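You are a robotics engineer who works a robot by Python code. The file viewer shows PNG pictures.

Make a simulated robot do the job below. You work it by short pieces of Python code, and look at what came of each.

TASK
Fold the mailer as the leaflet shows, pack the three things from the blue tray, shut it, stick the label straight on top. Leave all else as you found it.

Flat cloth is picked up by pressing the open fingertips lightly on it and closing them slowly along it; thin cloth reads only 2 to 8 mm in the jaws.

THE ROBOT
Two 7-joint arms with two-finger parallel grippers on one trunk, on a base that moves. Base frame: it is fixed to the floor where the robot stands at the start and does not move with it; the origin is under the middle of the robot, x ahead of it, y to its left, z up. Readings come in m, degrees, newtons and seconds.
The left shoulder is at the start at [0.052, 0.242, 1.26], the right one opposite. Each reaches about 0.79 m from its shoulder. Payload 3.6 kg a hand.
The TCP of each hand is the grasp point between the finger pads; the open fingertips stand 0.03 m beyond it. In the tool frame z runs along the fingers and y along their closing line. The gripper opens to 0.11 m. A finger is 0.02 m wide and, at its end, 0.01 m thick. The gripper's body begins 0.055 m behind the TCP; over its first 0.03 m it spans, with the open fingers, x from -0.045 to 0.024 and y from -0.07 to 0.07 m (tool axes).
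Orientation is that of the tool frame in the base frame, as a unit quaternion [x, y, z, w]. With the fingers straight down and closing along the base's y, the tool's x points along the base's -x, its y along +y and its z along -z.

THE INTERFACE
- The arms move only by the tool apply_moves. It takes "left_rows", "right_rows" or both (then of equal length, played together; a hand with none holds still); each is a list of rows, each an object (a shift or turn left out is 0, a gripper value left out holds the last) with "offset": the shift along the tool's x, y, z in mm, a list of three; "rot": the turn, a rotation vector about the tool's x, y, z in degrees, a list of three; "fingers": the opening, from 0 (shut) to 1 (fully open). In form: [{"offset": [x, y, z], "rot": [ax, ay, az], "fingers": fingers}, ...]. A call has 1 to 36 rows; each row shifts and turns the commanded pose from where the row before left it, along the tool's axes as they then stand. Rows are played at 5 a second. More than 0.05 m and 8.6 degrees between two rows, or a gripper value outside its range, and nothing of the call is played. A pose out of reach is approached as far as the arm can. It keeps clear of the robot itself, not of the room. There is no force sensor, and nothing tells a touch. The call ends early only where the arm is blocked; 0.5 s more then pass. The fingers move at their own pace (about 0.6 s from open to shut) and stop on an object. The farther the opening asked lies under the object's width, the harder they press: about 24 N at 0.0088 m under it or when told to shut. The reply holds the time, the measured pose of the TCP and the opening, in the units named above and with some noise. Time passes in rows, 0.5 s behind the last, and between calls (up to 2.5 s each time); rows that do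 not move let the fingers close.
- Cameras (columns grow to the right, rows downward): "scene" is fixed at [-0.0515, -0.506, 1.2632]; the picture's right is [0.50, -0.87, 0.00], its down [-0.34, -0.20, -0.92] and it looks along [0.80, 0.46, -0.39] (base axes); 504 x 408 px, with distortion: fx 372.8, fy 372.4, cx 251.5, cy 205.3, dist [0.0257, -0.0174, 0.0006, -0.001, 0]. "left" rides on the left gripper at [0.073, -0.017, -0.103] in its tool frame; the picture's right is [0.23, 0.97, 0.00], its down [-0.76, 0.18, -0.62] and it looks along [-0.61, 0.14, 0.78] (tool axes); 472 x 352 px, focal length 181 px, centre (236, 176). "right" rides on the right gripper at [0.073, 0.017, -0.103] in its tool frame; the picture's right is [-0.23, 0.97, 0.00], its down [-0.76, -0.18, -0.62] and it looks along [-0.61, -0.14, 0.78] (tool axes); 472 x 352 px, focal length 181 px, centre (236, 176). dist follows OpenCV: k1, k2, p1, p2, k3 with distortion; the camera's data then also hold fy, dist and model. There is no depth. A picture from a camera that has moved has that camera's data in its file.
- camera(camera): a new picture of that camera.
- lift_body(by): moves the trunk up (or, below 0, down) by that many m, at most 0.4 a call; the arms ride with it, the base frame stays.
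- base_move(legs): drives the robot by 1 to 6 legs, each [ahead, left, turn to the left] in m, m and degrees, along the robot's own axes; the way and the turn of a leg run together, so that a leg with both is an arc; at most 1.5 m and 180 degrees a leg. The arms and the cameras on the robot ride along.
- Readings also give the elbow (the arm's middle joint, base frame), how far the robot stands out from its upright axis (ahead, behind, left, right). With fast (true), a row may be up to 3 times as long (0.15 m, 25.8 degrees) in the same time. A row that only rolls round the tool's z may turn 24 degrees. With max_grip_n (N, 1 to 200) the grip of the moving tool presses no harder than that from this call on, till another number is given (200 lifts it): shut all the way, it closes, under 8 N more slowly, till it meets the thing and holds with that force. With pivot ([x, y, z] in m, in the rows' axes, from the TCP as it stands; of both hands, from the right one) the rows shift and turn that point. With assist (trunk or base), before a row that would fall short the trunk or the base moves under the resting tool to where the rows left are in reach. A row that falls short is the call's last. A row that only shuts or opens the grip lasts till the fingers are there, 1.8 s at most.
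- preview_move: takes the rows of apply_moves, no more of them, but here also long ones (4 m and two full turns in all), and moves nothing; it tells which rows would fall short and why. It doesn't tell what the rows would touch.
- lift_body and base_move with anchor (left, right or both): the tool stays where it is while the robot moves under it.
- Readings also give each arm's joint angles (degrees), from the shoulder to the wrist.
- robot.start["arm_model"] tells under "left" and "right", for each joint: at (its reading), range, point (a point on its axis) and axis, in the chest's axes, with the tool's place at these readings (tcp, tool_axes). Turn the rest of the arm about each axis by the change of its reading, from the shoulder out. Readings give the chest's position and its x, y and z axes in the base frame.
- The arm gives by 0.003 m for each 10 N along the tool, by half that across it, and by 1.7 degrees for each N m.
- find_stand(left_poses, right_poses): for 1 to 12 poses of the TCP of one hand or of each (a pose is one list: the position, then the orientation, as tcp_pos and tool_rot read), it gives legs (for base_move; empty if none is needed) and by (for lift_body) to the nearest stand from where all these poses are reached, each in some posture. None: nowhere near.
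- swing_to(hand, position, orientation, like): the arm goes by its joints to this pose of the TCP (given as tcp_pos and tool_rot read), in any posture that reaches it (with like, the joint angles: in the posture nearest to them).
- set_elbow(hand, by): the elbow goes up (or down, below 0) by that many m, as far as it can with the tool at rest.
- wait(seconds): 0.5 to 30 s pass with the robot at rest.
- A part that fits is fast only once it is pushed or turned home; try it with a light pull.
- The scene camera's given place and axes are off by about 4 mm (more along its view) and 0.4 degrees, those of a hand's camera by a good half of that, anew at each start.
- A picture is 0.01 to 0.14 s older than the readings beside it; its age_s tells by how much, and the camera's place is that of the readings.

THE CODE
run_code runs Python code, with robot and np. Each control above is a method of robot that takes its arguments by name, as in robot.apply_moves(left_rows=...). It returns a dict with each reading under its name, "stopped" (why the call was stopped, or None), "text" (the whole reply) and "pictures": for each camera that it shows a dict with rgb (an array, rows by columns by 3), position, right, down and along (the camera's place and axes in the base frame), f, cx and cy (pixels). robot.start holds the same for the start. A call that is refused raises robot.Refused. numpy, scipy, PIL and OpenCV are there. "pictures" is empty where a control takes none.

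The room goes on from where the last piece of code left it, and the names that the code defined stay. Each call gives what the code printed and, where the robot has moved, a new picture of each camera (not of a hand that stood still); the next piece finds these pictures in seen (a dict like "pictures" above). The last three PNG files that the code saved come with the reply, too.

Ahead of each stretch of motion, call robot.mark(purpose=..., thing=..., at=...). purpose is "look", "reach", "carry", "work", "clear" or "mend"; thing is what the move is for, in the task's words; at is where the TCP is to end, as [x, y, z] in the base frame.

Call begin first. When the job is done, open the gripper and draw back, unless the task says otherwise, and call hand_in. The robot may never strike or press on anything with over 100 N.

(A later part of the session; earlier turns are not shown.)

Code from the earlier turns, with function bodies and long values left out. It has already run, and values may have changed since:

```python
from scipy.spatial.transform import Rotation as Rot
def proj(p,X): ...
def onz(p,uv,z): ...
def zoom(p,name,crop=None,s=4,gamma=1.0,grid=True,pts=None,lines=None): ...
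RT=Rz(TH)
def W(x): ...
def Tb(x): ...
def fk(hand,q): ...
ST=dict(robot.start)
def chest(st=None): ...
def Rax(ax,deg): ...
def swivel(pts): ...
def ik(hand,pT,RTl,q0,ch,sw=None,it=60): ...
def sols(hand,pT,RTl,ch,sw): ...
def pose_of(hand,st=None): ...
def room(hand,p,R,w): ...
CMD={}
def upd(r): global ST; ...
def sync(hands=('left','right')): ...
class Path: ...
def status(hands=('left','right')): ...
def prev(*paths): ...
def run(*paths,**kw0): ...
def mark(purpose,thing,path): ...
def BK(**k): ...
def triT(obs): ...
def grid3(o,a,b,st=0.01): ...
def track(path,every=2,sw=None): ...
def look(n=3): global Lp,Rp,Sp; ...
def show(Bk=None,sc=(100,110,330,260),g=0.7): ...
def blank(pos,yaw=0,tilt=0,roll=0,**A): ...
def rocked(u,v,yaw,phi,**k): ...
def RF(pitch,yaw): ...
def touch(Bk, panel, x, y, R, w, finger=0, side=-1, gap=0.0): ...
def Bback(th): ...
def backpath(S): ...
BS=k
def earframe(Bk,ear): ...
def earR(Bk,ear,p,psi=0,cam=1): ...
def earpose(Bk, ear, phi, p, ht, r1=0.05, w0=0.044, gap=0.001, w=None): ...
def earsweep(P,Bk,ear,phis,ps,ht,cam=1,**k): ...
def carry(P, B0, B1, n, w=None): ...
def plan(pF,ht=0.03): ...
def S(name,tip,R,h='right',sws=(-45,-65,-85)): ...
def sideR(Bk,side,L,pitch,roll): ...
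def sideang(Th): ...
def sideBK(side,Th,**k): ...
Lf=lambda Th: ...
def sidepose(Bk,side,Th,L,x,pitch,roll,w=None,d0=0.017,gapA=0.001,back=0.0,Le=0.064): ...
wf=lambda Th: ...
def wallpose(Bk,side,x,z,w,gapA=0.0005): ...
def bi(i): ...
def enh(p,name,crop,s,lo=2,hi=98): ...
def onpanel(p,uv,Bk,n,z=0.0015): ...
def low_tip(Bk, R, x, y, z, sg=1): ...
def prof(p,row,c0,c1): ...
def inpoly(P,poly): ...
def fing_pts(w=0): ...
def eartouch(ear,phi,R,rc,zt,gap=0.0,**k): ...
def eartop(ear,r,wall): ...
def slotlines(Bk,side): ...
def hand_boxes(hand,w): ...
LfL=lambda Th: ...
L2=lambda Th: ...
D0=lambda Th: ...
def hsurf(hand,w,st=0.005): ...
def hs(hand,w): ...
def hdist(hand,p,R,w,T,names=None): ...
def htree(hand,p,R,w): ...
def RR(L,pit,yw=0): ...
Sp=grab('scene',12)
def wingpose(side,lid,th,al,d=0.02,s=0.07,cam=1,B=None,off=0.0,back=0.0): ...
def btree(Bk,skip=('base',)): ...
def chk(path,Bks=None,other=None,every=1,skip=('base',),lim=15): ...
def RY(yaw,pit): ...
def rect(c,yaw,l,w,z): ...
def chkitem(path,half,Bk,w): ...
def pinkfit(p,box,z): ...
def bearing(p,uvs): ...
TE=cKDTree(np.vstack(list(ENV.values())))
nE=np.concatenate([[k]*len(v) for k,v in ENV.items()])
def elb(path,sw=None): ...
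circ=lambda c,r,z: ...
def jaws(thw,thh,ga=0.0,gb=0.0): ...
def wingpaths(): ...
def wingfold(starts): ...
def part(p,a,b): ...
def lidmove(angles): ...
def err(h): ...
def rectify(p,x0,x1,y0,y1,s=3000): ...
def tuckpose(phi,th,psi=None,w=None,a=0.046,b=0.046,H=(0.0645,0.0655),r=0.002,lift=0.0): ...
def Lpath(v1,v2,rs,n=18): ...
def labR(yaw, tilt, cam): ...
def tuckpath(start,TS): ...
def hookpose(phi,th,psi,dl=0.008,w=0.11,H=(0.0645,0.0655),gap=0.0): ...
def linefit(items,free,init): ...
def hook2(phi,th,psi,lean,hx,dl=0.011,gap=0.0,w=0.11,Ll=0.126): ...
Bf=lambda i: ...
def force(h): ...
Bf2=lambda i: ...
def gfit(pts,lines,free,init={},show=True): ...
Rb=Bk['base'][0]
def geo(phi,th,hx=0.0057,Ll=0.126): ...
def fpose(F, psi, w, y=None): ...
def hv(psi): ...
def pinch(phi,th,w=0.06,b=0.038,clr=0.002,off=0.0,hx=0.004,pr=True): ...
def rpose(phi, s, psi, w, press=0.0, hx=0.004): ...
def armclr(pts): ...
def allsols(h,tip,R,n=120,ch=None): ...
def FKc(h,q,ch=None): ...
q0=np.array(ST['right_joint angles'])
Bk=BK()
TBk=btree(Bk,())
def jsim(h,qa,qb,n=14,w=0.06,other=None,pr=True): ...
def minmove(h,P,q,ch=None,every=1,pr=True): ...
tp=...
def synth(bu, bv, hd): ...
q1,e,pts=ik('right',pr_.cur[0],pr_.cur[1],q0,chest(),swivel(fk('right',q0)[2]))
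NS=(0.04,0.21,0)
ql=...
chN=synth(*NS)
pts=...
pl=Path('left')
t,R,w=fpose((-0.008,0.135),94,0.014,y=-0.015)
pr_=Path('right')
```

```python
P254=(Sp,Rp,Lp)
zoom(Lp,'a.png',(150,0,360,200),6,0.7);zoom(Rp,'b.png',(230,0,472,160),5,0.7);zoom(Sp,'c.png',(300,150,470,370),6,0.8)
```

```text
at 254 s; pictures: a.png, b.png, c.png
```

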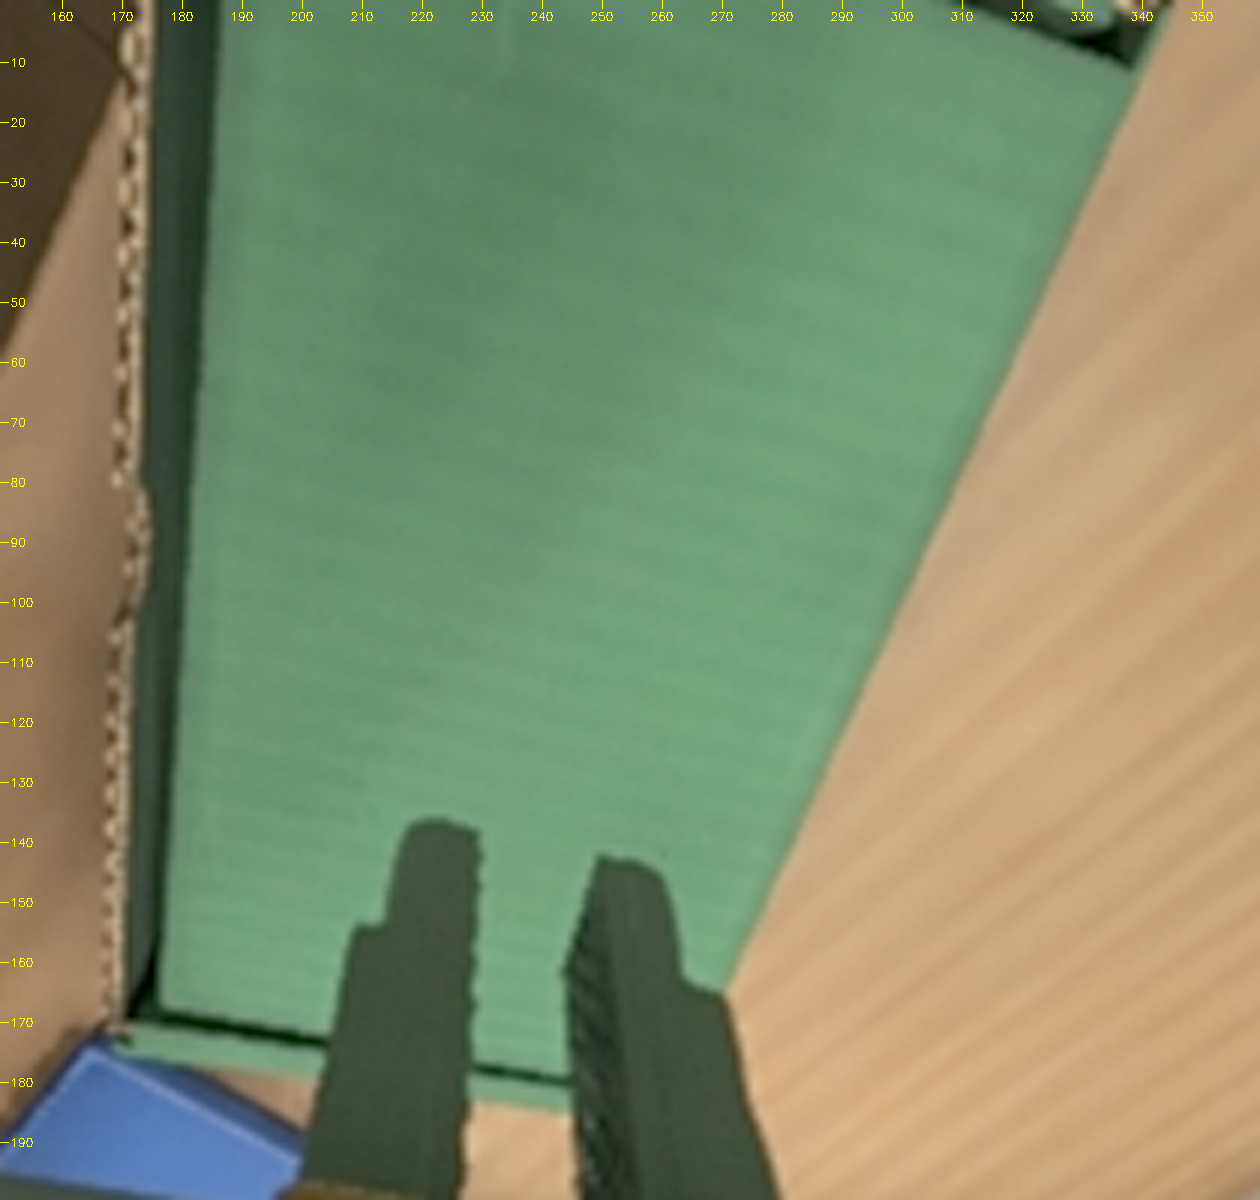

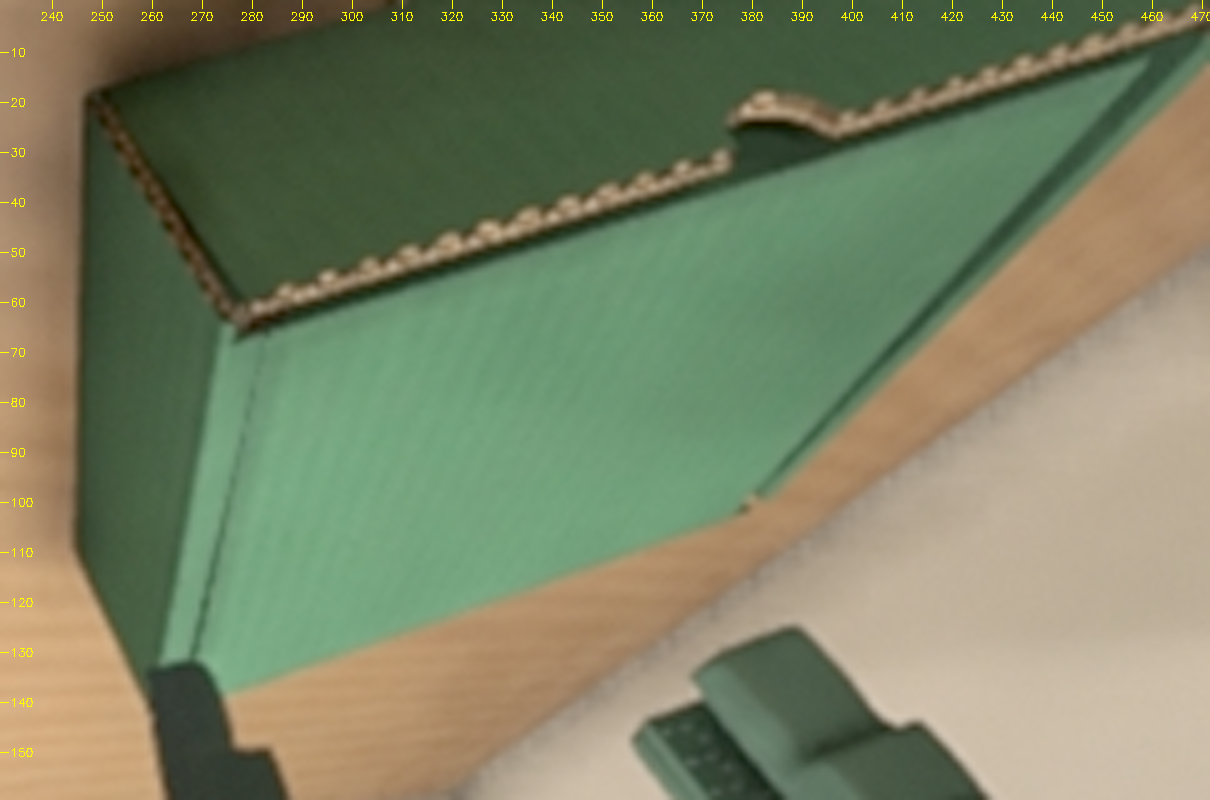

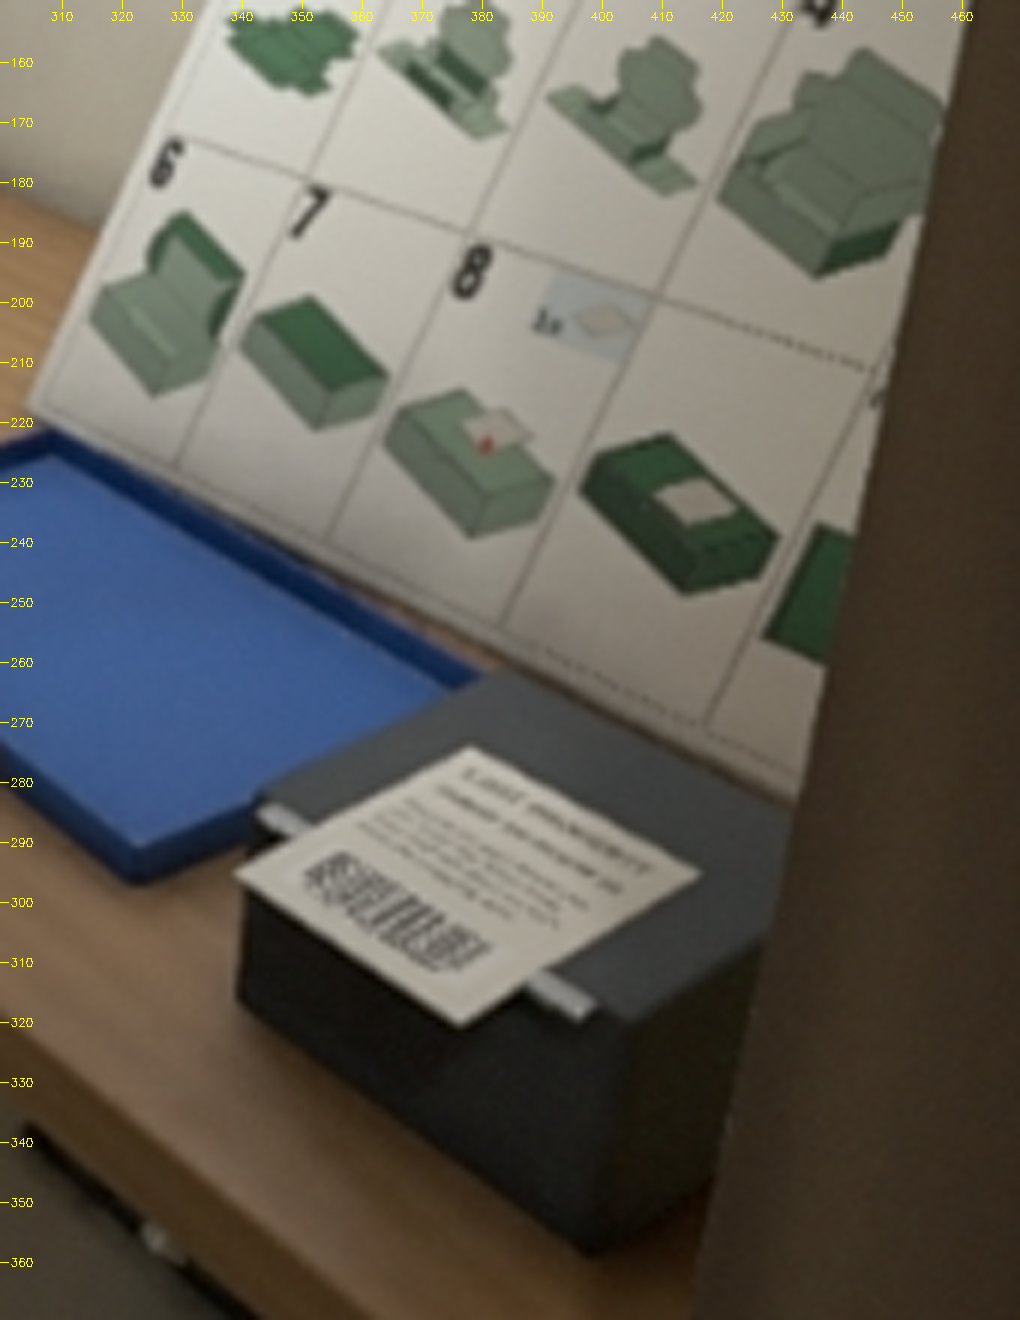

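```python
LL_=[(Lp,[(173,10),(171.3,70),(170,110),(168.7,165)],'F',(0.0655,-0.1,0),(0.0655,0.1,0)),(Lp,[(186.5,5),(181.5,85),(176.3,165)],'lid',(0.126,-0.09,-0.0015),(0.126,0.0,-0.0015)),(Lp,[(337.5,14),(272,160)],'lid',(-0.001,-0.1,-0.0015),(-0.001,0.0,-0.0015)),
 (Lp,[(177,167.5),(243,179)],'lid',(0,-0.0985,-0.0015),(0.12,-0.0985,-0.0015)),(Lp,[(309,0),(338,11.5)],'lid',(0,0.0985,-0.0015),(0.12,0.0985,-0.0015))]
PR_=[(Rp,(246.5,18.5),'SR',0,-0.0655,-0.0015),(Rp,(244.5,109),'SR',0,0.0655,-0.0015),(Rp,(274,65),'SR',0.0665,-0.0645,-0.0015),(Rp,(283,65.5),'lid',0.126,-0.0985,-0.0015),(Rp,(459.5,11),'lid',0.126,0.0985,-0.0015),(Rp,(378,101.5),'lid',0,0.0985,-0.0015)]
LR_=[(Rp,[(282,61.5),(370,33.5),(420,18.5),(465,4.5)],'F',(0.0655,-0.1,0),(0.0655,0.1,0)),(Rp,[(275,139),(377,102.5)],'lid',(-0.001,-0.1,-0.0015),(-0.001,0.0,-0.0015))]
kL=gfit([],LL_,['dx','dy','yaw','F'],dict(B=87,lid=93.5))
kR=gfit(PR_,LR_,['dx','dy','yaw','F','lid','B'],dict(B=87,lid=93.5))
q0=np.array(ST['right_joint angles']);p,R=pose_of('right');q=q0
for sw in (-106,-90,-75,-60,-50,-40):
    q,e,pts=ik('right',p,R,q,chest(),sw);print(sw,q.round(),round(e,4),pts[3].round(3),armclr(pts))
    if sw in(-60,-50):
        o=[]
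        for s in np.linspace(0,1,9):
            ch=synth(0.123+(0.04-0.123)*s,0.1366+(0.19-0.1366)*s,25.2*(1-s));o.append(list(armclr(FKc('right',q,ch)[2]).values()))
        print('   ride',np.min(o,0))
```

```text
{'dx': -0.9, 'dy': -6.3, 'yaw': 24.1, 'F': 87.2} [ 0.  -0.   0.1 -0.2  0.9  0.7  0.4 -2.7 -1.1  1.5  0.5 -0.3 -0.2]
{'dx': -2.0, 'dy': -0.4, 'yaw': 24.9, 'F': 89.5, 'lid': 96.9, 'B': 85.5} [-0.3 -0.4  0.1  0.7  0.9  0.3 -0.   0.3  0.3 -1.  -1.5  1.3  0.1  0.4 -0.2 -0.3 -0.1 -0.4]
-106 [ 113.   60. -123.  127.   65.  -52.   93.] 0.0 [ 0.556 -0.208  1.228] {'post': 46, 'counter': 232, 'disp': 228}
-90 [ 85.  64. -89. 127.  71. -66.  86.] 0.0 [ 0.545 -0.224  1.16 ] {'post': 29, 'counter': 232, 'disp': 190}
-75 [ 58.  60. -58. 127.  75. -79.  81.] 0.0 [ 0.528 -0.222  1.095] {'post': 29, 'counter': 185, 'disp': 132}
-60 [ 41.  51. -37. 127.  77. -93.  77.] 0.0 [ 0.507 -0.203  1.035] {'post': 48, 'counter': 126, 'disp': 78}
   ride [ 32 126  78]
-50 [  34.   44.  -27.  127.   78. -102.   75.] 0.0001 [ 0.49  -0.183  0.999] {'post': 68, 'counter': 94, 'disp': 54}
   ride [58 94 54]
-40 [  30.   36.  -19.  127.   79. -111.   72.] 0.0 [ 0.472 -0.156  0.968] {'post': 96, 'counter': 71, 'disp': 44}
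at 254 s; pictures: none, as the robot has not moved
```

```python
BS['pos']=(np.array(BS['pos'])+Rb@[-0.0015,-0.002,0]).tolist();BS.update(yaw=24.6,B=87,lid=94.5,F=88.5,tuck=84);Bk=BK();Rb=Bk['base'][0];TBk=btree(Bk,())
def ride(legs,arc=True,pr=True):
    b=np.array([0.123,0.1366]);hd=25.2;ql=np.array(ST['left_joint angles']);pL,RL=pose_of('left');o=[]
    for a,l,t in legs:
        h0=hd
        for i in range(6):
            hh=np.radians(hd+t/12 if arc else h0);b=b+np.array([[np.cos(hh),-np.sin(hh)],[np.sin(hh),np.cos(hh)]])@[a/6,l/6];hd+=t/6
            ch=synth(b[0],b[1],hd);p,R,pts=FKc('right',q0,ch);ql,e,ptl=ik('left',pL,RL,ql,ch,97)
            o.append((armclr(pts)['post'],hdist('right',p,R,0.04,*TBk)[0],hdist('right',p,R,0.04,*htree('left',pL,RL,0.014))[0],hdist('right',p,R,0.04,TE,nE)[0],np.linalg.norm(ptl[5]-ptl[1])*1000))
    print(np.round(o).astype(int).T);print(b.round(3),hd,(p+0.03*R[:,2]).round(3));return b,hd
for legs in ([[0.0,0.06,-6],[-0.06,0.035,-19]],):
    ride(legs,False);b,hd=ride(legs,True)
chN=synth(b[0],b[1],hd)
def jsim2(h,qa,qb,ch,n=10,w=0.04):
    for s in np.linspace(0,1,n+1):
        q=qa+(np.array(qb)-qa)*s;p,R,pts=FKc(h,q,ch);a=armclr(pts);a['box']=int(hdist(h,p,R,w,*TBk)[0]);a['env']=int(hdist(h,p,R,w,TE,nE)[0]);a['tab']=room(h,p,R,w)['table']
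        print(round(s,2),(p+0.03*R[:,2]).round(2),'z',R[:,2].round(1),'elb',pts[3].round(2),'wr',pts[5].round(2),a)
R=labR(0,0,-1)
for sw in (-85,-110):
    qb,e,pts=ik('right',np.array([0.51,-0.199,0.935])-0.03*R[:,2],R,[-20,60,-10,117,-65,-45,50],chN,sw);print(qb.round(),e);jsim2('right',q0,qb,chN)
```

```text
[[ 47  47  49  51  53  55  41  42  58  85 116 142]
 [ 61  60  59  59  59  59  75  97 121 147 176 205]
 [ 81  81  81  82  82  82 107 133 160 188 216 245]
 [ 90  90  90  90  90  90  90  90  93 100 110 122]
 [544 545 546 548 550 552 550 547 545 542 540 537]]
[0.029 0.204] 0.20000000000000018 [0.526 0.008 0.95 ]
[[ 47  47  49  51  53  56  41  42  58  83 115 142]
 [ 61  60  59  59  59  59  73  94 117 141 166 192]
 [ 81  80  81  81  81  81 106 130 155 181 206 231]
 [ 90  90  90  90  90  90  90  90  92  98 108 119]
 [544 545 546 547 548 549 547 545 542 540 537 534]]
[0.036 0.216] 0.20000000000000018 [0.532 0.02  0.95 ]
[-26.  62.  -3. 116. -68. -39.  51.] 5.063131134524616e-05
0.0 [0.53 0.02 0.95] z [ 0.5  0.3 -0.8] elb [ 0.28 -0.28  1.23] wr [ 0.42 -0.04  1.13] {'post': 142, 'counter': 253, 'disp': 234, 'box': 192, 'env': 118, 'tab': 107}
0.1 [0.55 0.04 0.95] z [ 0.6  0.3 -0.7] elb [ 0.29 -0.28  1.19] wr [ 0.42 -0.03  1.1 ] {'post': 141, 'counter': 234, 'disp': 221, 'box': 166, 'env': 105, 'tab': 106}
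0.2 [0.57 0.06 0.95] z [ 0.7  0.4 -0.6] elb [ 0.28 -0.28  1.15] wr [ 0.41 -0.03  1.08] {'post': 145, 'counter': 215, 'disp': 207, 'box': 151, 'env': 98, 'tab': 109}
0.3 [0.58 0.05 0.95] z [ 0.8  0.4 -0.5] elb [ 0.27 -0.28  1.12] wr [ 0.41 -0.03  1.06] {'post': 155, 'counter': 198, 'disp': 194, 'box': 149, 'env': 98, 'tab': 114}
0.4 [0.59 0.04 0.95] z [ 0.8  0.4 -0.4] elb [ 0.25 -0.28  1.09] wr [ 0.4  -0.04  1.04] {'post': 167, 'counter': 182, 'disp': 180, 'box': 159, 'env': 100, 'tab': 111}
0.5 [0.6  0.01 0.95] z [ 0.9  0.3 -0.3] elb [ 0.22 -0.28  1.06] wr [ 0.4  -0.06  1.02] {'post': 180, 'counter': 169, 'disp': 167, 'box': 182, 'env': 92, 'tab': 106}
0.6 [ 0.59 -0.03  0.95] z [ 1.   0.2 -0.2] elb [ 0.19 -0.28  1.04] wr [ 0.38 -0.08  0.99] {'post': 189, 'counter': 161, 'disp': 159, 'box': 217, 'env': 83, 'tab': 97}
0.7 [ 0.58 -0.07  0.94] z [ 1.   0.1 -0.1] elb [ 0.15 -0.29  1.04] wr [ 0.37 -0.1   0.97] {'post': 192, 'counter': 160, 'disp': 160, 'box': 261, 'env': 64, 'tab': 87}
0.8 [ 0.56 -0.12  0.94] z [ 1.   0.1 -0.1] elb [ 0.11 -0.29  1.03] wr [ 0.34 -0.13  0.96] {'post': 185, 'counter': 168, 'disp': 172, 'box': 311, 'env': 37, 'tab': 76}
0.9 [ 0.54 -0.16  0.94] z [ 1.  0. -0.] elb [ 0.08 -0.29  1.04] wr [ 0.32 -0.16  0.94] {'post': 180, 'counter': 185, 'disp': 194, 'box': 360, 'env': 15, 'tab': 75}
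1.0 [ 0.51 -0.2   0.93] z [ 1. -0. -0.] elb [ 0.05 -0.3   1.06] wr [ 0.29 -0.2   0.94] {'post': 184, 'counter': 209, 'disp': 222, 'box': 411, 'env': 43, 'tab': 8170}
[ -3.  81. -40. 116. -54. -64.  67.] 6.064294615648251e-05
0.0 [0.53 0.02 0.95] z [ 0.5  0.3 -0.8] elb [ 0.28 -0.28  1.23] wr [ 0.42 -0.04  1.13] {'post': 142, 'counter': 253, 'disp': 234, 'box': 192, 'env': 118, 'tab': 107}
0.1 [0.55 0.01 0.94] z [ 0.6  0.3 -0.7] elb [ 0.28 -0.28  1.2 ] wr [ 0.41 -0.05  1.1 ] {'post': 144, 'counter': 231, 'disp': 213, 'box': 188, 'env': 98, 'tab': 95}
0.2 [ 0.56 -0.    0.92] z [ 0.7  0.2 -0.7] elb [ 0.27 -0.29  1.17] wr [ 0.41 -0.06  1.07] {'post': 149, 'counter': 210, 'disp': 195, 'box': 194, 'env': 80, 'tab': 86}
0.3 [ 0.57 -0.03  0.92] z [ 0.8  0.2 -0.6] elb [ 0.25 -0.29  1.14] wr [ 0.4  -0.07  1.05] {'post': 157, 'counter': 192, 'disp': 178, 'box': 213, 'env': 69, 'tab': 75}
0.4 [ 0.58 -0.06  0.91] z [ 0.8  0.1 -0.5] elb [ 0.23 -0.3   1.12] wr [ 0.39 -0.08  1.03] {'post': 165, 'counter': 179, 'disp': 167, 'box': 240, 'env': 51, 'tab': 62}
0.5 [ 0.57 -0.09  0.9 ] z [ 0.9  0.  -0.5] elb [ 0.21 -0.31  1.11] wr [ 0.38 -0.1   1.  ] {'post': 172, 'counter': 170, 'disp': 162, 'box': 269, 'env': 20, 'tab': 53}
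0.6 [ 0.57 -0.13  0.9 ] z [ 0.9 -0.  -0.4] elb [ 0.18 -0.31  1.1 ] wr [ 0.36 -0.12  0.98] {'post': 177, 'counter': 169, 'disp': 164, 'box': 299, 'env': 13, 'tab': 49}
0.7 [ 0.56 -0.16  0.91] z [ 1.  -0.1 -0.3] elb [ 0.16 -0.32  1.1 ] wr [ 0.35 -0.14  0.97] {'post': 179, 'counter': 173, 'disp': 174, 'box': 333, 'env': 11, 'tab': 49}
0.8 [ 0.54 -0.18  0.92] z [ 1.  -0.1 -0.2] elb [ 0.14 -0.32  1.11] wr [ 0.33 -0.16  0.95] {'post': 178, 'counter': 182, 'disp': 188, 'box': 362, 'env': 11, 'tab': 55}
0.9 [ 0.53 -0.2   0.93] z [ 1.  -0.1 -0.1] elb [ 0.13 -0.32  1.12] wr [ 0.31 -0.18  0.94] {'post': 179, 'counter': 195, 'disp': 205, 'box': 388, 'env': 26, 'tab': 69}
1.0 [ 0.51 -0.2   0.94] z [ 1.  0. -0.] elb [ 0.12 -0.33  1.13] wr [ 0.29 -0.2   0.94] {'post': 184, 'counter': 209, 'disp': 222, 'box': 411, 'env': 43, 'tab': 8170}
at 254 s; pictures: none, as the robot has not moved
```

```python
robot.mark(purpose='reach',thing='label',at=[float(x) for x in W(np.array([0.52,0.01,0.975])).round(4)])
r=robot.base_move(legs=[[0.0,0.06,-6],[-0.055,0.03,-19]],anchor='left');upd(r);print(r['stopped'],r['text'][:400])
sync();status();print(ST['robot x, y, heading'],Tb(np.r_[ST['robot x, y, heading'][:2],0]));look(1)
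```

```text
None clock: 258.3
left_tcp_pos: [0.7121, 0.0276, 0.9954]
left_tool_rot: [0.705, 0.708, 0.021, 0.024]
left_width: 0.0144
left_joint angles: [100.0, 17.5, -96.5, 68.3, 122.1, -101.8, 17.6]
left_elbow: [0.6006, 0.3004, 1.2068]
right_tcp_pos: [0.4746, -0.2142, 0.9738]
right_tool_rot: [0.165, 0.934, 0.072, 0.307]
right_width: 0.0405
right_joint angles: [112.6, 59.5, -122.8, 127.2, 65.0, -51.3, 93.5]
right_e
left tip [0.6355 0.3267 0.9655] err mm [-0. -0.  0.] rot [0. 0. 0.] w 0.0144 q [ 100   18  -96   68  122 -102   18] elb [0.417 0.526 1.207] sw 98
right tip [0.5365 0.0149 0.9498] err mm [0. 0. 0.] rot [0. 0. 0.] w 0.0405 q [ 113   60 -123  127   65  -51   94] elb [ 0.287 -0.282  1.23 ] sw -106
[0.1279, 0.18, -25.1] [0.0398 0.2172 0.    ]
at 258 s; pictures: scene, right
```

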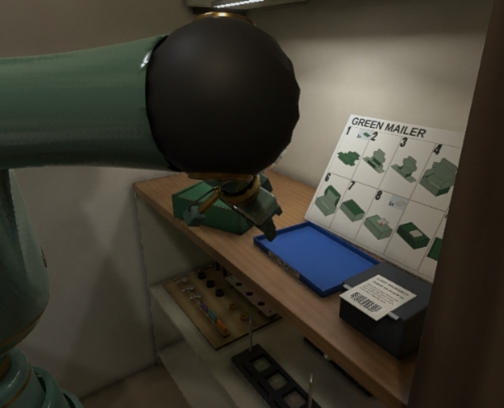

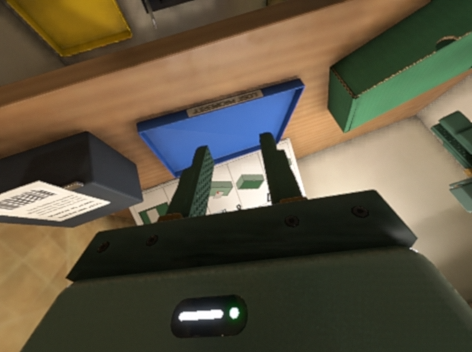

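```python
P258=(Sp,Rp,Lp)
zoom(Rp,'a.png',(0,120,160,240),8,0.8);zoom(Sp,'b.png',(330,255,440,365),10,0.8)
R=labR(0,0,-1);pr_=Path('right');pr_.via([[0.515,-0.08,0.955],[0.505,-0.17,0.94],[0.515,-0.199,0.925]],R,0.04,step=0.03,dang=8.0)
chk(pr_,Bk,Path('left'),lim=25);track(pr_);prev(pr_)
Q=minmove('right',pr_.P,np.array(ST['right_joint angles']),every=3)
```

```text
right ik err 0.000 min [  -4.   61. -131.  115.  -57.  -79.   63.] max [113.  83. -38. 140.  60. -56.  93.] end [ -4.  78. -38. 115. -57. -62.  65.] elbow vmax -0.286 zmin 1.112
right 14 every row is in reach
0 [ 113   61 -124  130   60  -56   93] 0.0 elb [ 0.28 -0.29  1.23] wr [ 0.41 -0.05  1.12] {'post': 143, 'counter': 255, 'disp': 235}
3 [ 112   66 -129  137   44  -71   90] 0.0 elb [ 0.26 -0.3   1.22] wr [ 0.37 -0.06  1.1 ] {'post': 162, 'counter': 258, 'disp': 243}
6 [ 108   72 -136  140   21  -79   83] 0.0 elb [ 0.23 -0.32  1.2 ] wr [ 0.33 -0.08  1.07] {'post': 187, 'counter': 250, 'disp': 240}
9 [ 103   78 -144  135   -9  -80   77] 0.0 elb [ 0.19 -0.33  1.18] wr [ 0.3  -0.12  1.01] {'post': 207, 'counter': 235, 'disp': 232}
12 [  95   78 -147  121  -35  -82   79] 0.0001 elb [ 0.19 -0.33  1.17] wr [ 0.29 -0.18  0.95] {'post': 194, 'counter': 211, 'disp': 221}
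13 [  92   76 -147  115  -41  -86   82] 0.0002 elb [ 0.2  -0.32  1.17] wr [ 0.3  -0.2   0.93] {'post': 180, 'counter': 201, 'disp': 216}
at 258 s; pictures: scene, a.png, b.png
```

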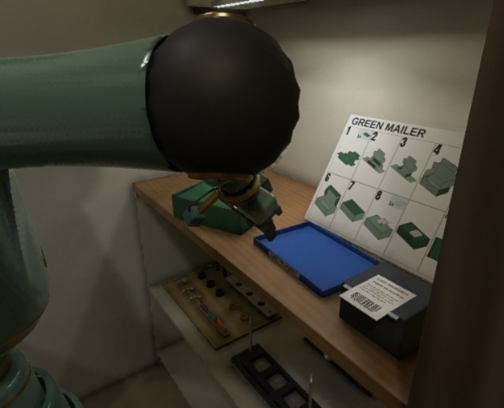

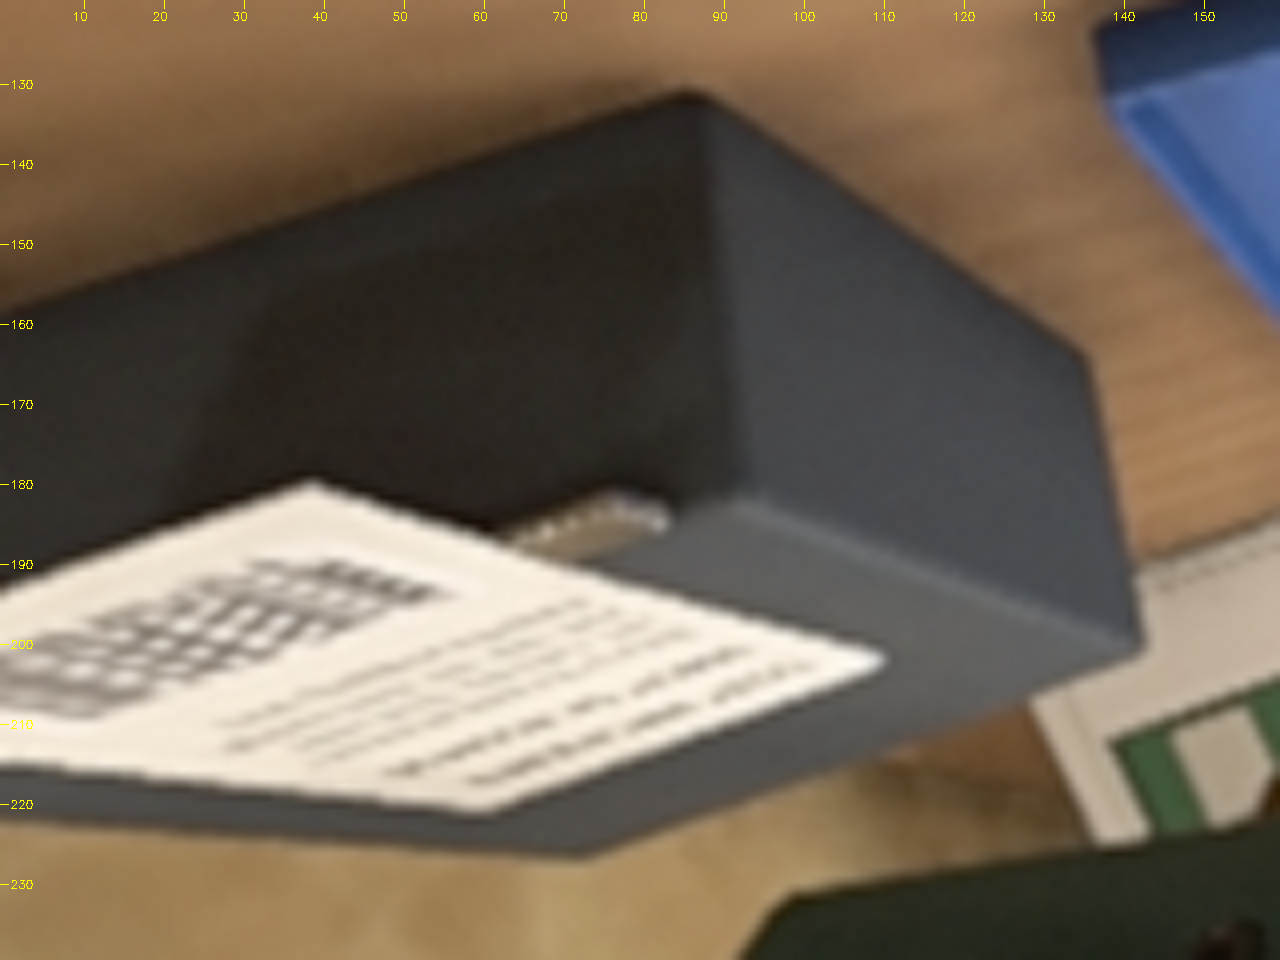

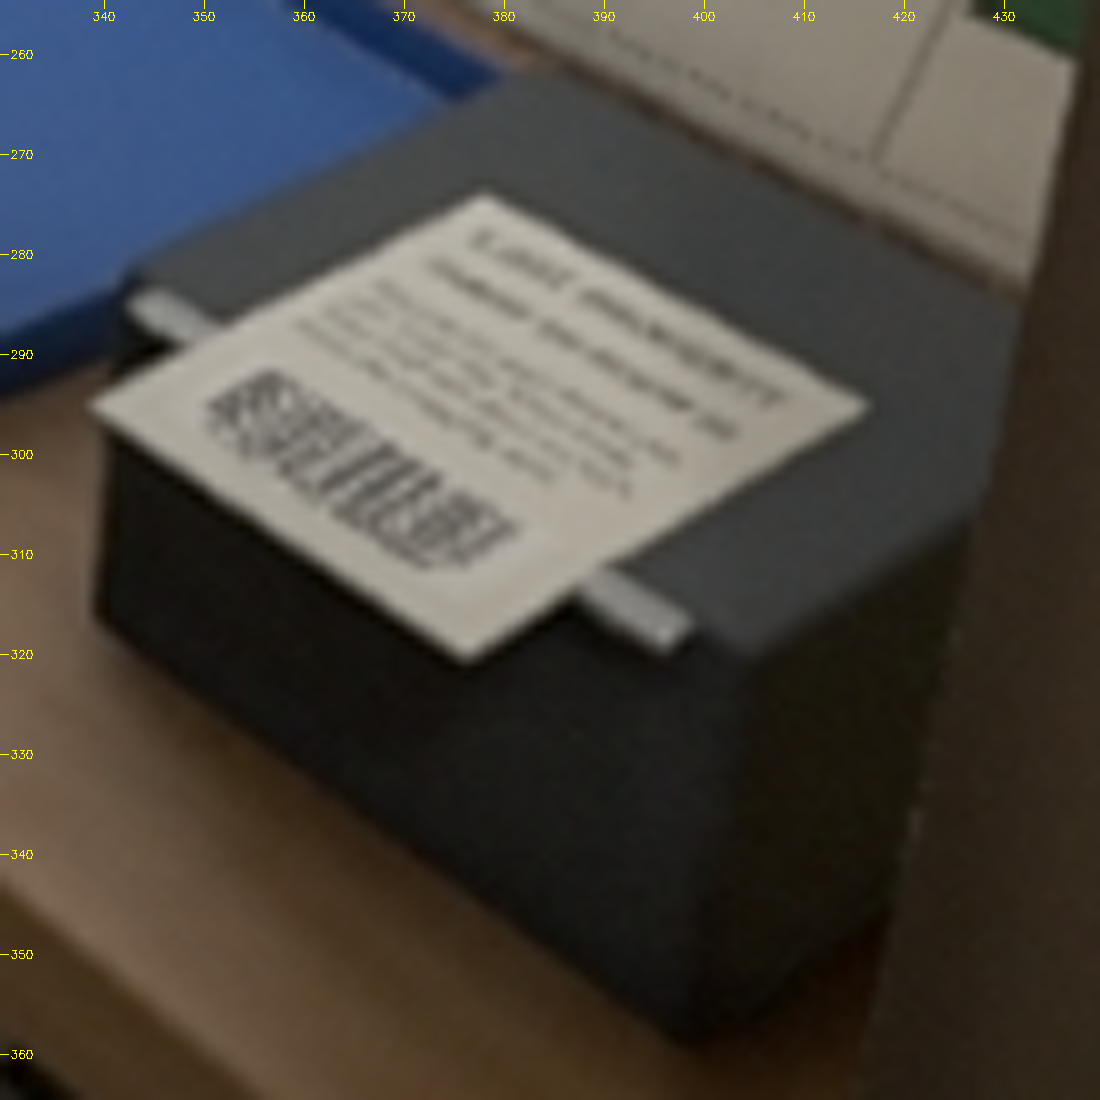

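```python
for a,b in [((38.7,179.5),(338.5,295.2)),((110.5,201.8),(378.2,273.8)),((60,221.3),(417,295))]: print(triT([(Rp,a),(Sp,b)]))
for uv in [(338.5,295.2),(378.2,273.8),(417,295),(376.3,321)]: print(Tb(onz(Sp,uv,0.904)).round(4))
R=labR(0,0,-1);q0=np.array(ST['right_joint angles'])
for sw,tip in ((-92,[0.495,-0.199,0.93]),):
    qb,e,pts=ik('right',np.array(tip)-0.03*R[:,2],R,[-20,60,-10,117,-65,-45,50],chest(),sw);print(qb.round(),e);jsim2('right',q0,qb,chest())
```

```text
(array([ 0.556 , -0.1638,  0.9046]), array([ 0.2,  0.2, -0. ,  0.1]))
(array([ 0.6525, -0.1638,  0.9066]), array([ 0.4,  0.5, -0.1,  0.5]))
(array([ 0.6532, -0.2355,  0.9074]), array([ 0.1,  0.1, -0. ,  0.1]))
[ 0.5569 -0.1632  0.904 ]
[ 0.6576 -0.1606  0.904 ]
[ 0.6582 -0.233   0.904 ]
[ 0.5561 -0.2351  0.904 ]
[-30.  65.  -5. 118. -68. -46.  56.] 5.86686333315607e-05
0.0 [0.54 0.02 0.95] z [ 0.5  0.3 -0.8] elb [ 0.29 -0.28  1.23] wr [ 0.42 -0.05  1.13] {'post': 137, 'counter': 252, 'disp': 231, 'box': 194, 'env': 116, 'tab': 108}
0.1 [0.55 0.04 0.94] z [ 0.6  0.3 -0.7] elb [ 0.29 -0.28  1.19] wr [ 0.42 -0.04  1.1 ] {'post': 137, 'counter': 230, 'disp': 215, 'box': 170, 'env': 100, 'tab': 101}
0.2 [0.57 0.04 0.94] z [ 0.7  0.4 -0.6] elb [ 0.28 -0.28  1.15] wr [ 0.41 -0.04  1.08] {'post': 143, 'counter': 210, 'disp': 200, 'box': 158, 'env': 90, 'tab': 99}
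0.3 [0.58 0.04 0.94] z [ 0.8  0.4 -0.5] elb [ 0.26 -0.28  1.12] wr [ 0.41 -0.04  1.05] {'post': 153, 'counter': 192, 'disp': 186, 'box': 159, 'env': 85, 'tab': 100}
0.4 [0.59 0.02 0.94] z [ 0.8  0.3 -0.4] elb [ 0.24 -0.29  1.09] wr [ 0.4  -0.05  1.03] {'post': 167, 'counter': 177, 'disp': 174, 'box': 173, 'env': 83, 'tab': 93}
0.5 [ 0.59 -0.01  0.93] z [ 0.9  0.2 -0.3] elb [ 0.21 -0.29  1.07] wr [ 0.39 -0.07  1.01] {'post': 181, 'counter': 166, 'disp': 164, 'box': 200, 'env': 75, 'tab': 85}
0.6 [ 0.58 -0.05  0.93] z [ 1.   0.2 -0.3] elb [ 0.18 -0.29  1.05] wr [ 0.37 -0.09  0.98] {'post': 191, 'counter': 162, 'disp': 162, 'box': 238, 'env': 64, 'tab': 76}
0.7 [ 0.57 -0.1   0.93] z [ 1.   0.1 -0.2] elb [ 0.14 -0.3   1.05] wr [ 0.35 -0.11  0.96] {'post': 194, 'counter': 166, 'disp': 168, 'box': 282, 'env': 40, 'tab': 68}
0.8 [ 0.55 -0.14  0.92] z [ 1.   0.  -0.1] elb [ 0.11 -0.3   1.05] wr [ 0.33 -0.14  0.95] {'post': 191, 'counter': 178, 'disp': 185, 'box': 330, 'env': 32, 'tab': 64}
0.9 [ 0.52 -0.17  0.93] z [ 1. -0. -0.] elb [ 0.08 -0.3   1.06] wr [ 0.3  -0.17  0.94] {'post': 191, 'counter': 197, 'disp': 210, 'box': 373, 'env': 31, 'tab': 8170}
1.0 [ 0.49 -0.2   0.93] z [ 1. -0. -0.] elb [ 0.05 -0.31  1.08] wr [ 0.27 -0.2   0.93] {'post': 197, 'counter': 221, 'disp': 236, 'box': 417, 'env': 58, 'tab': 8170}
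at 258 s; pictures: none, as the robot has not moved
```

```python
R=labR(0,0,-1);tip=np.array([0.497,-0.199,0.928]);tcp=tip-0.03*R[:,2]
robot.mark(purpose='reach',thing='label',at=[float(x) for x in W(np.array([0.545,-0.199,0.905])).round(4)])
r=robot.swing_to(hand='right',position=[float(x) for x in W(tcp)],orientation=[float(x) for x in Rot.from_matrix(RT@R).as_quat()],like=[-28,65,-6,118,-68,-46,56]);upd(r);print(r['stopped'])
CMD['right']=[tcp,R,0.04];status();look(1)
LB=rect([0.606,-0.199],0,0.1,0.072,0.905);print(LB)
```

```text
None
left tip [0.6354 0.3266 0.9659] err mm [-0.1 -0.   0.4] rot [ 0.1 -0.1  0. ] w 0.0144 q [ 100   18  -96   68  122 -102   18] elb [0.417 0.526 1.207] sw 98
right tip [ 0.4972 -0.1976  0.9299] err mm [0.2 1.4 1.9] rot [-0.2 -0.1 -0. ] w 0.0405 q [-30  64  -4 118 -69 -44  55] elb [ 0.047 -0.305  1.069] sw -90
[array([ 0.5257, -0.425 ,  0.905 ]), array([ 0.4952, -0.4902,  0.905 ]), array([ 0.4046, -0.448 ,  0.905 ]), array([ 0.435 , -0.3827,  0.905 ]), array([ 0.5257, -0.425 ,  0.905 ])]
at 263 s; pictures: scene, right
```

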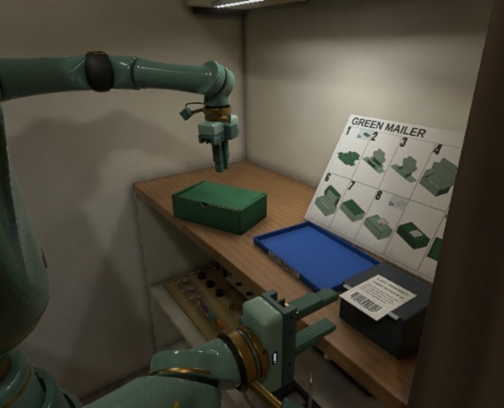

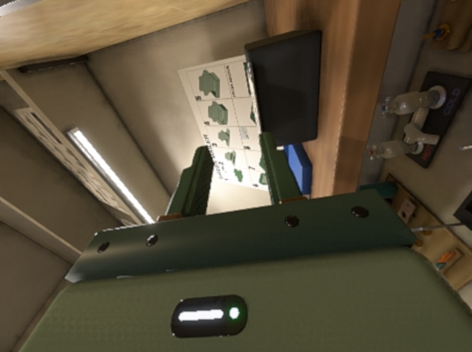

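```python
P263=(Sp,Rp,Lp)
zoom(Rp,'a.png',(215,20,335,180),7,0.6,lines=[LB]);zoom(Rp,'b.png',(215,20,335,180),7,0.6)
print(Tb(np.array(Rp['position'])))
for X in ([0.556,-0.235,0.9046],[0.556,-0.1635,0.9046],[0.654,-0.235,0.9046],[0.59,-0.258,0.902]): print(X,proj(Rp,W(np.array(X))))
p,R=pose_of('right')
for y in (0.02,-0.02): print(y,[proj(Rp,W(p+R@[x,y,z]))[0].round(1).tolist() for x,z in [(0.01,0.03),(-0.01,0.03)]])
```

```text
[ 0.3637 -0.2717  0.911 ]
[0.556, -0.235, 0.9046] [[251.4665  77.9813]]
[0.556, -0.1635, 0.9046] [[261.8303 143.6012]]
[0.654, -0.235, 0.9046] [[246.7772  63.7292]]
[0.59, -0.258, 0.902] [[247.895   45.9843]]
0.02 [[255.6, 132.3], [259.4, 153.4]]
-0.02 [[207.5, 142.6], [214.7, 162.2]]
at 263 s; pictures: a.png, b.png
```

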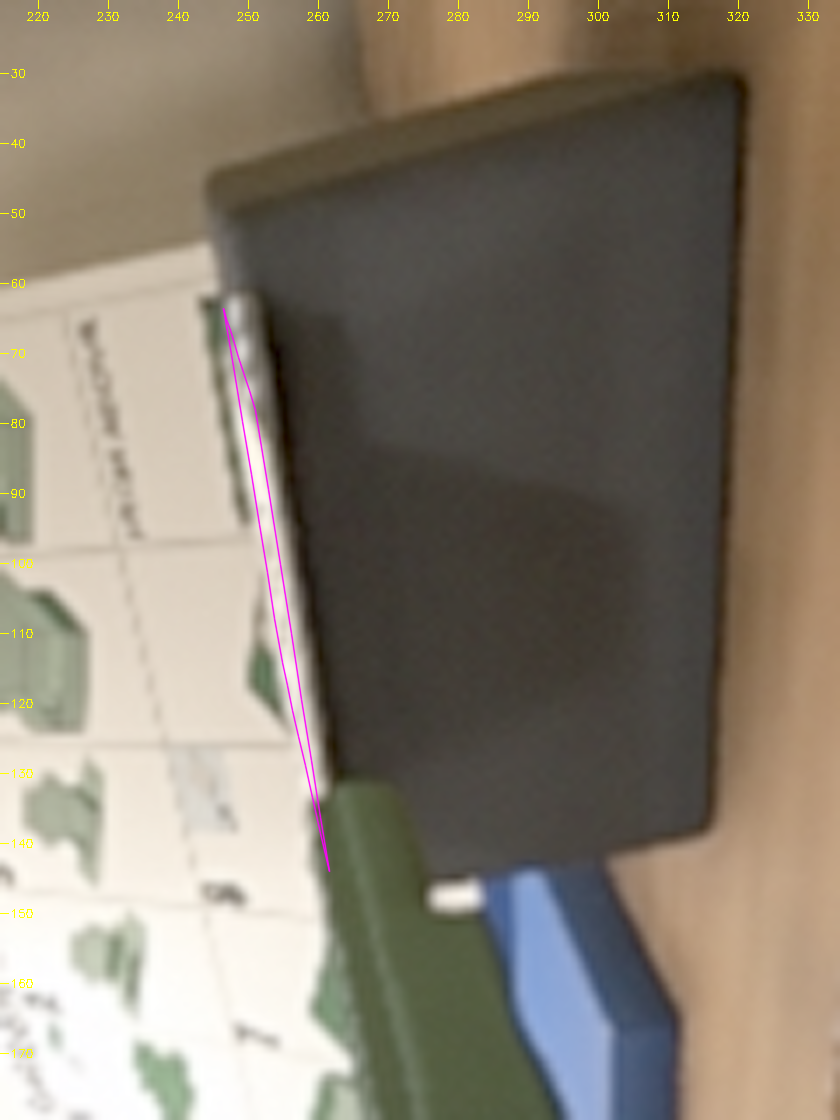

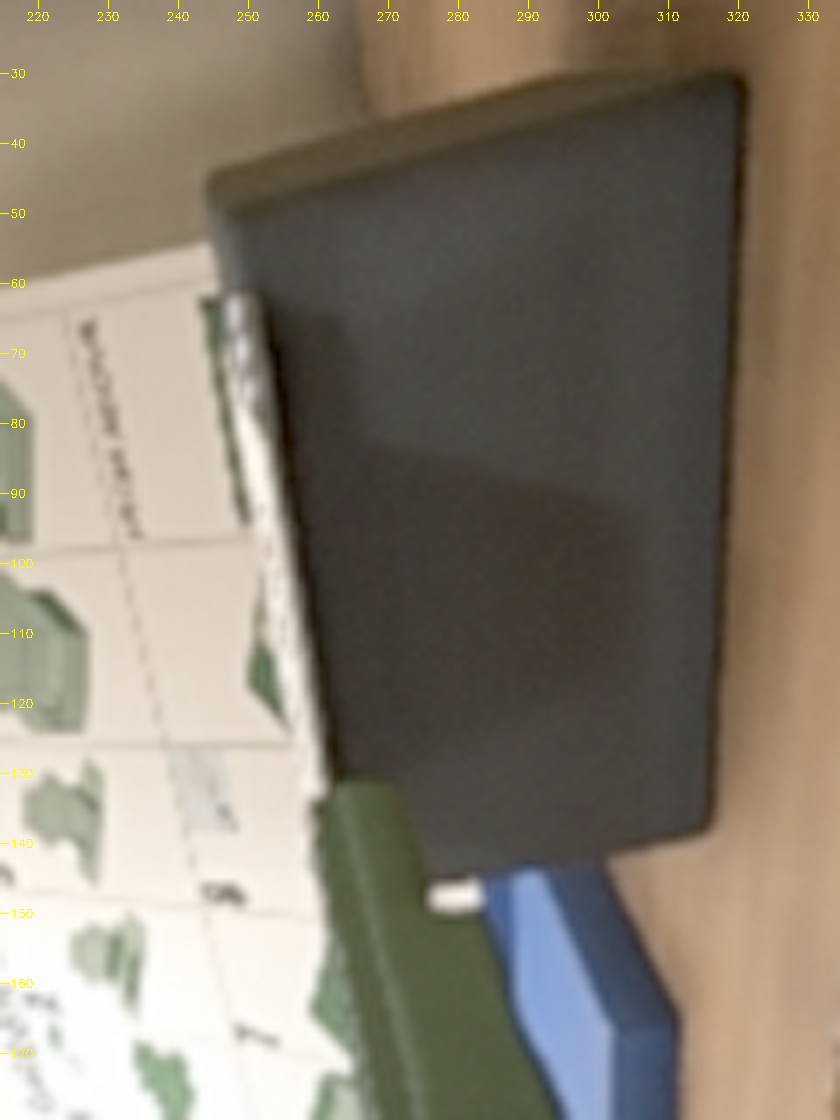

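```python
R=labR(0,0,-1);pr_=Path('right');pr_.via([[0.52,-0.2002,0.904],[0.545,-0.2002,0.904],[0.575,-0.2002,0.904]],R,0.03,n=5).hold(1).grip(0.0).hold(2)
prev(pr_);mark('reach','label',pr_);run(pr_);look(1);P265=(Sp,Rp,Lp)
zoom(Rp,'a.png',(170,20,335,200),6,0.6,lines=[LB]);zoom(Sp,'b.png',(300,255,440,375),8,0.8,lines=[LB]);print(force('right'))
```

```text
right 9 every row is in reach
right tip [ 0.5753 -0.1993  0.9052] err mm [0.3 0.9 1.2] rot [-0.1 -0.2 -0.1] w 0.0004 q [ -4  56 -18 103 -72 -33  50] elb [ 0.098 -0.277  1.014] sw -75
[-3.4 -5.  -7.3]
at 265 s; pictures: scene, right, a.png, b.png
```

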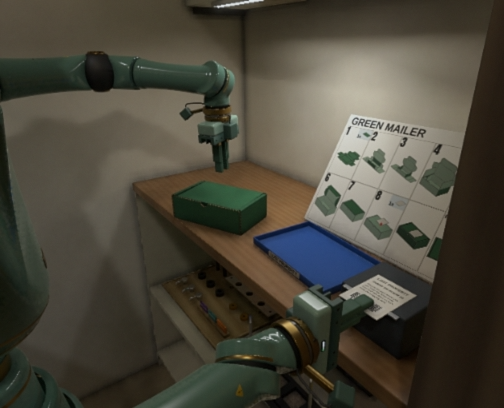

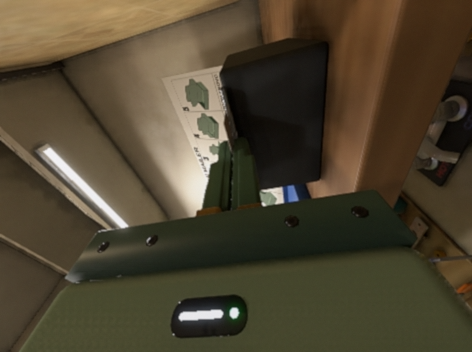

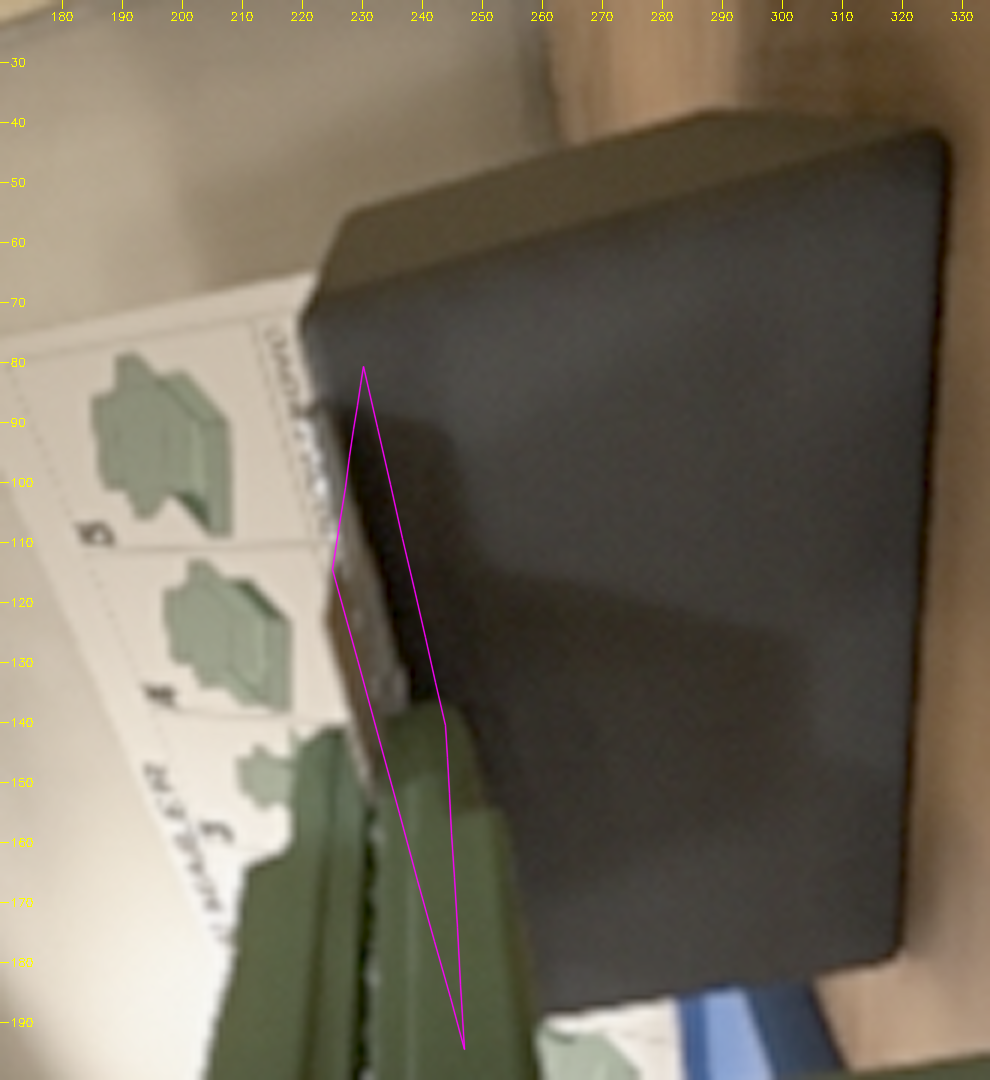

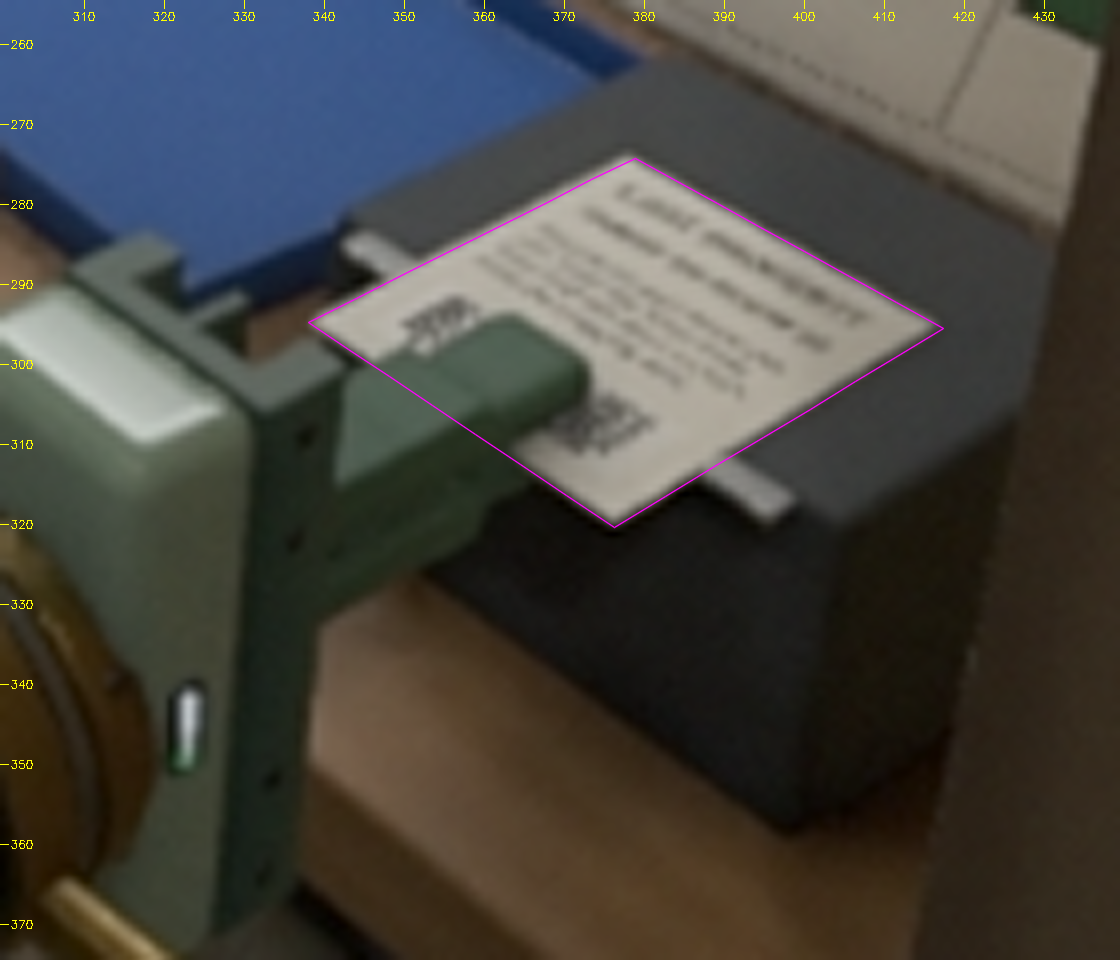

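```python
pr_=Path('right');pr_.to(d=[-0.002,0,0.005],n=1).to(d=[-0.004,0,0.007],n=1).to(d=[-0.006,0.002,0.01],n=1)
mark('carry','label',pr_);run(pr_);look(1)
zoom(Rp,'a.png',(170,20,335,200),6,0.6);zoom(Sp,'b.png',(300,245,440,375),8,0.8,lines=[LB]);print(force('right'))
```

```text
right tip [ 0.564  -0.1972  0.9263] err mm [1.  1.  0.3] rot [ 0.2  0.  -0.2] w 0.0004 q [ -9  59 -14 109 -64 -34  46] elb [ 0.091 -0.291  1.03 ] sw -77
[-6.2 -5.4 -2. ]
at 266 s; pictures: scene, right, a.png, b.png
```

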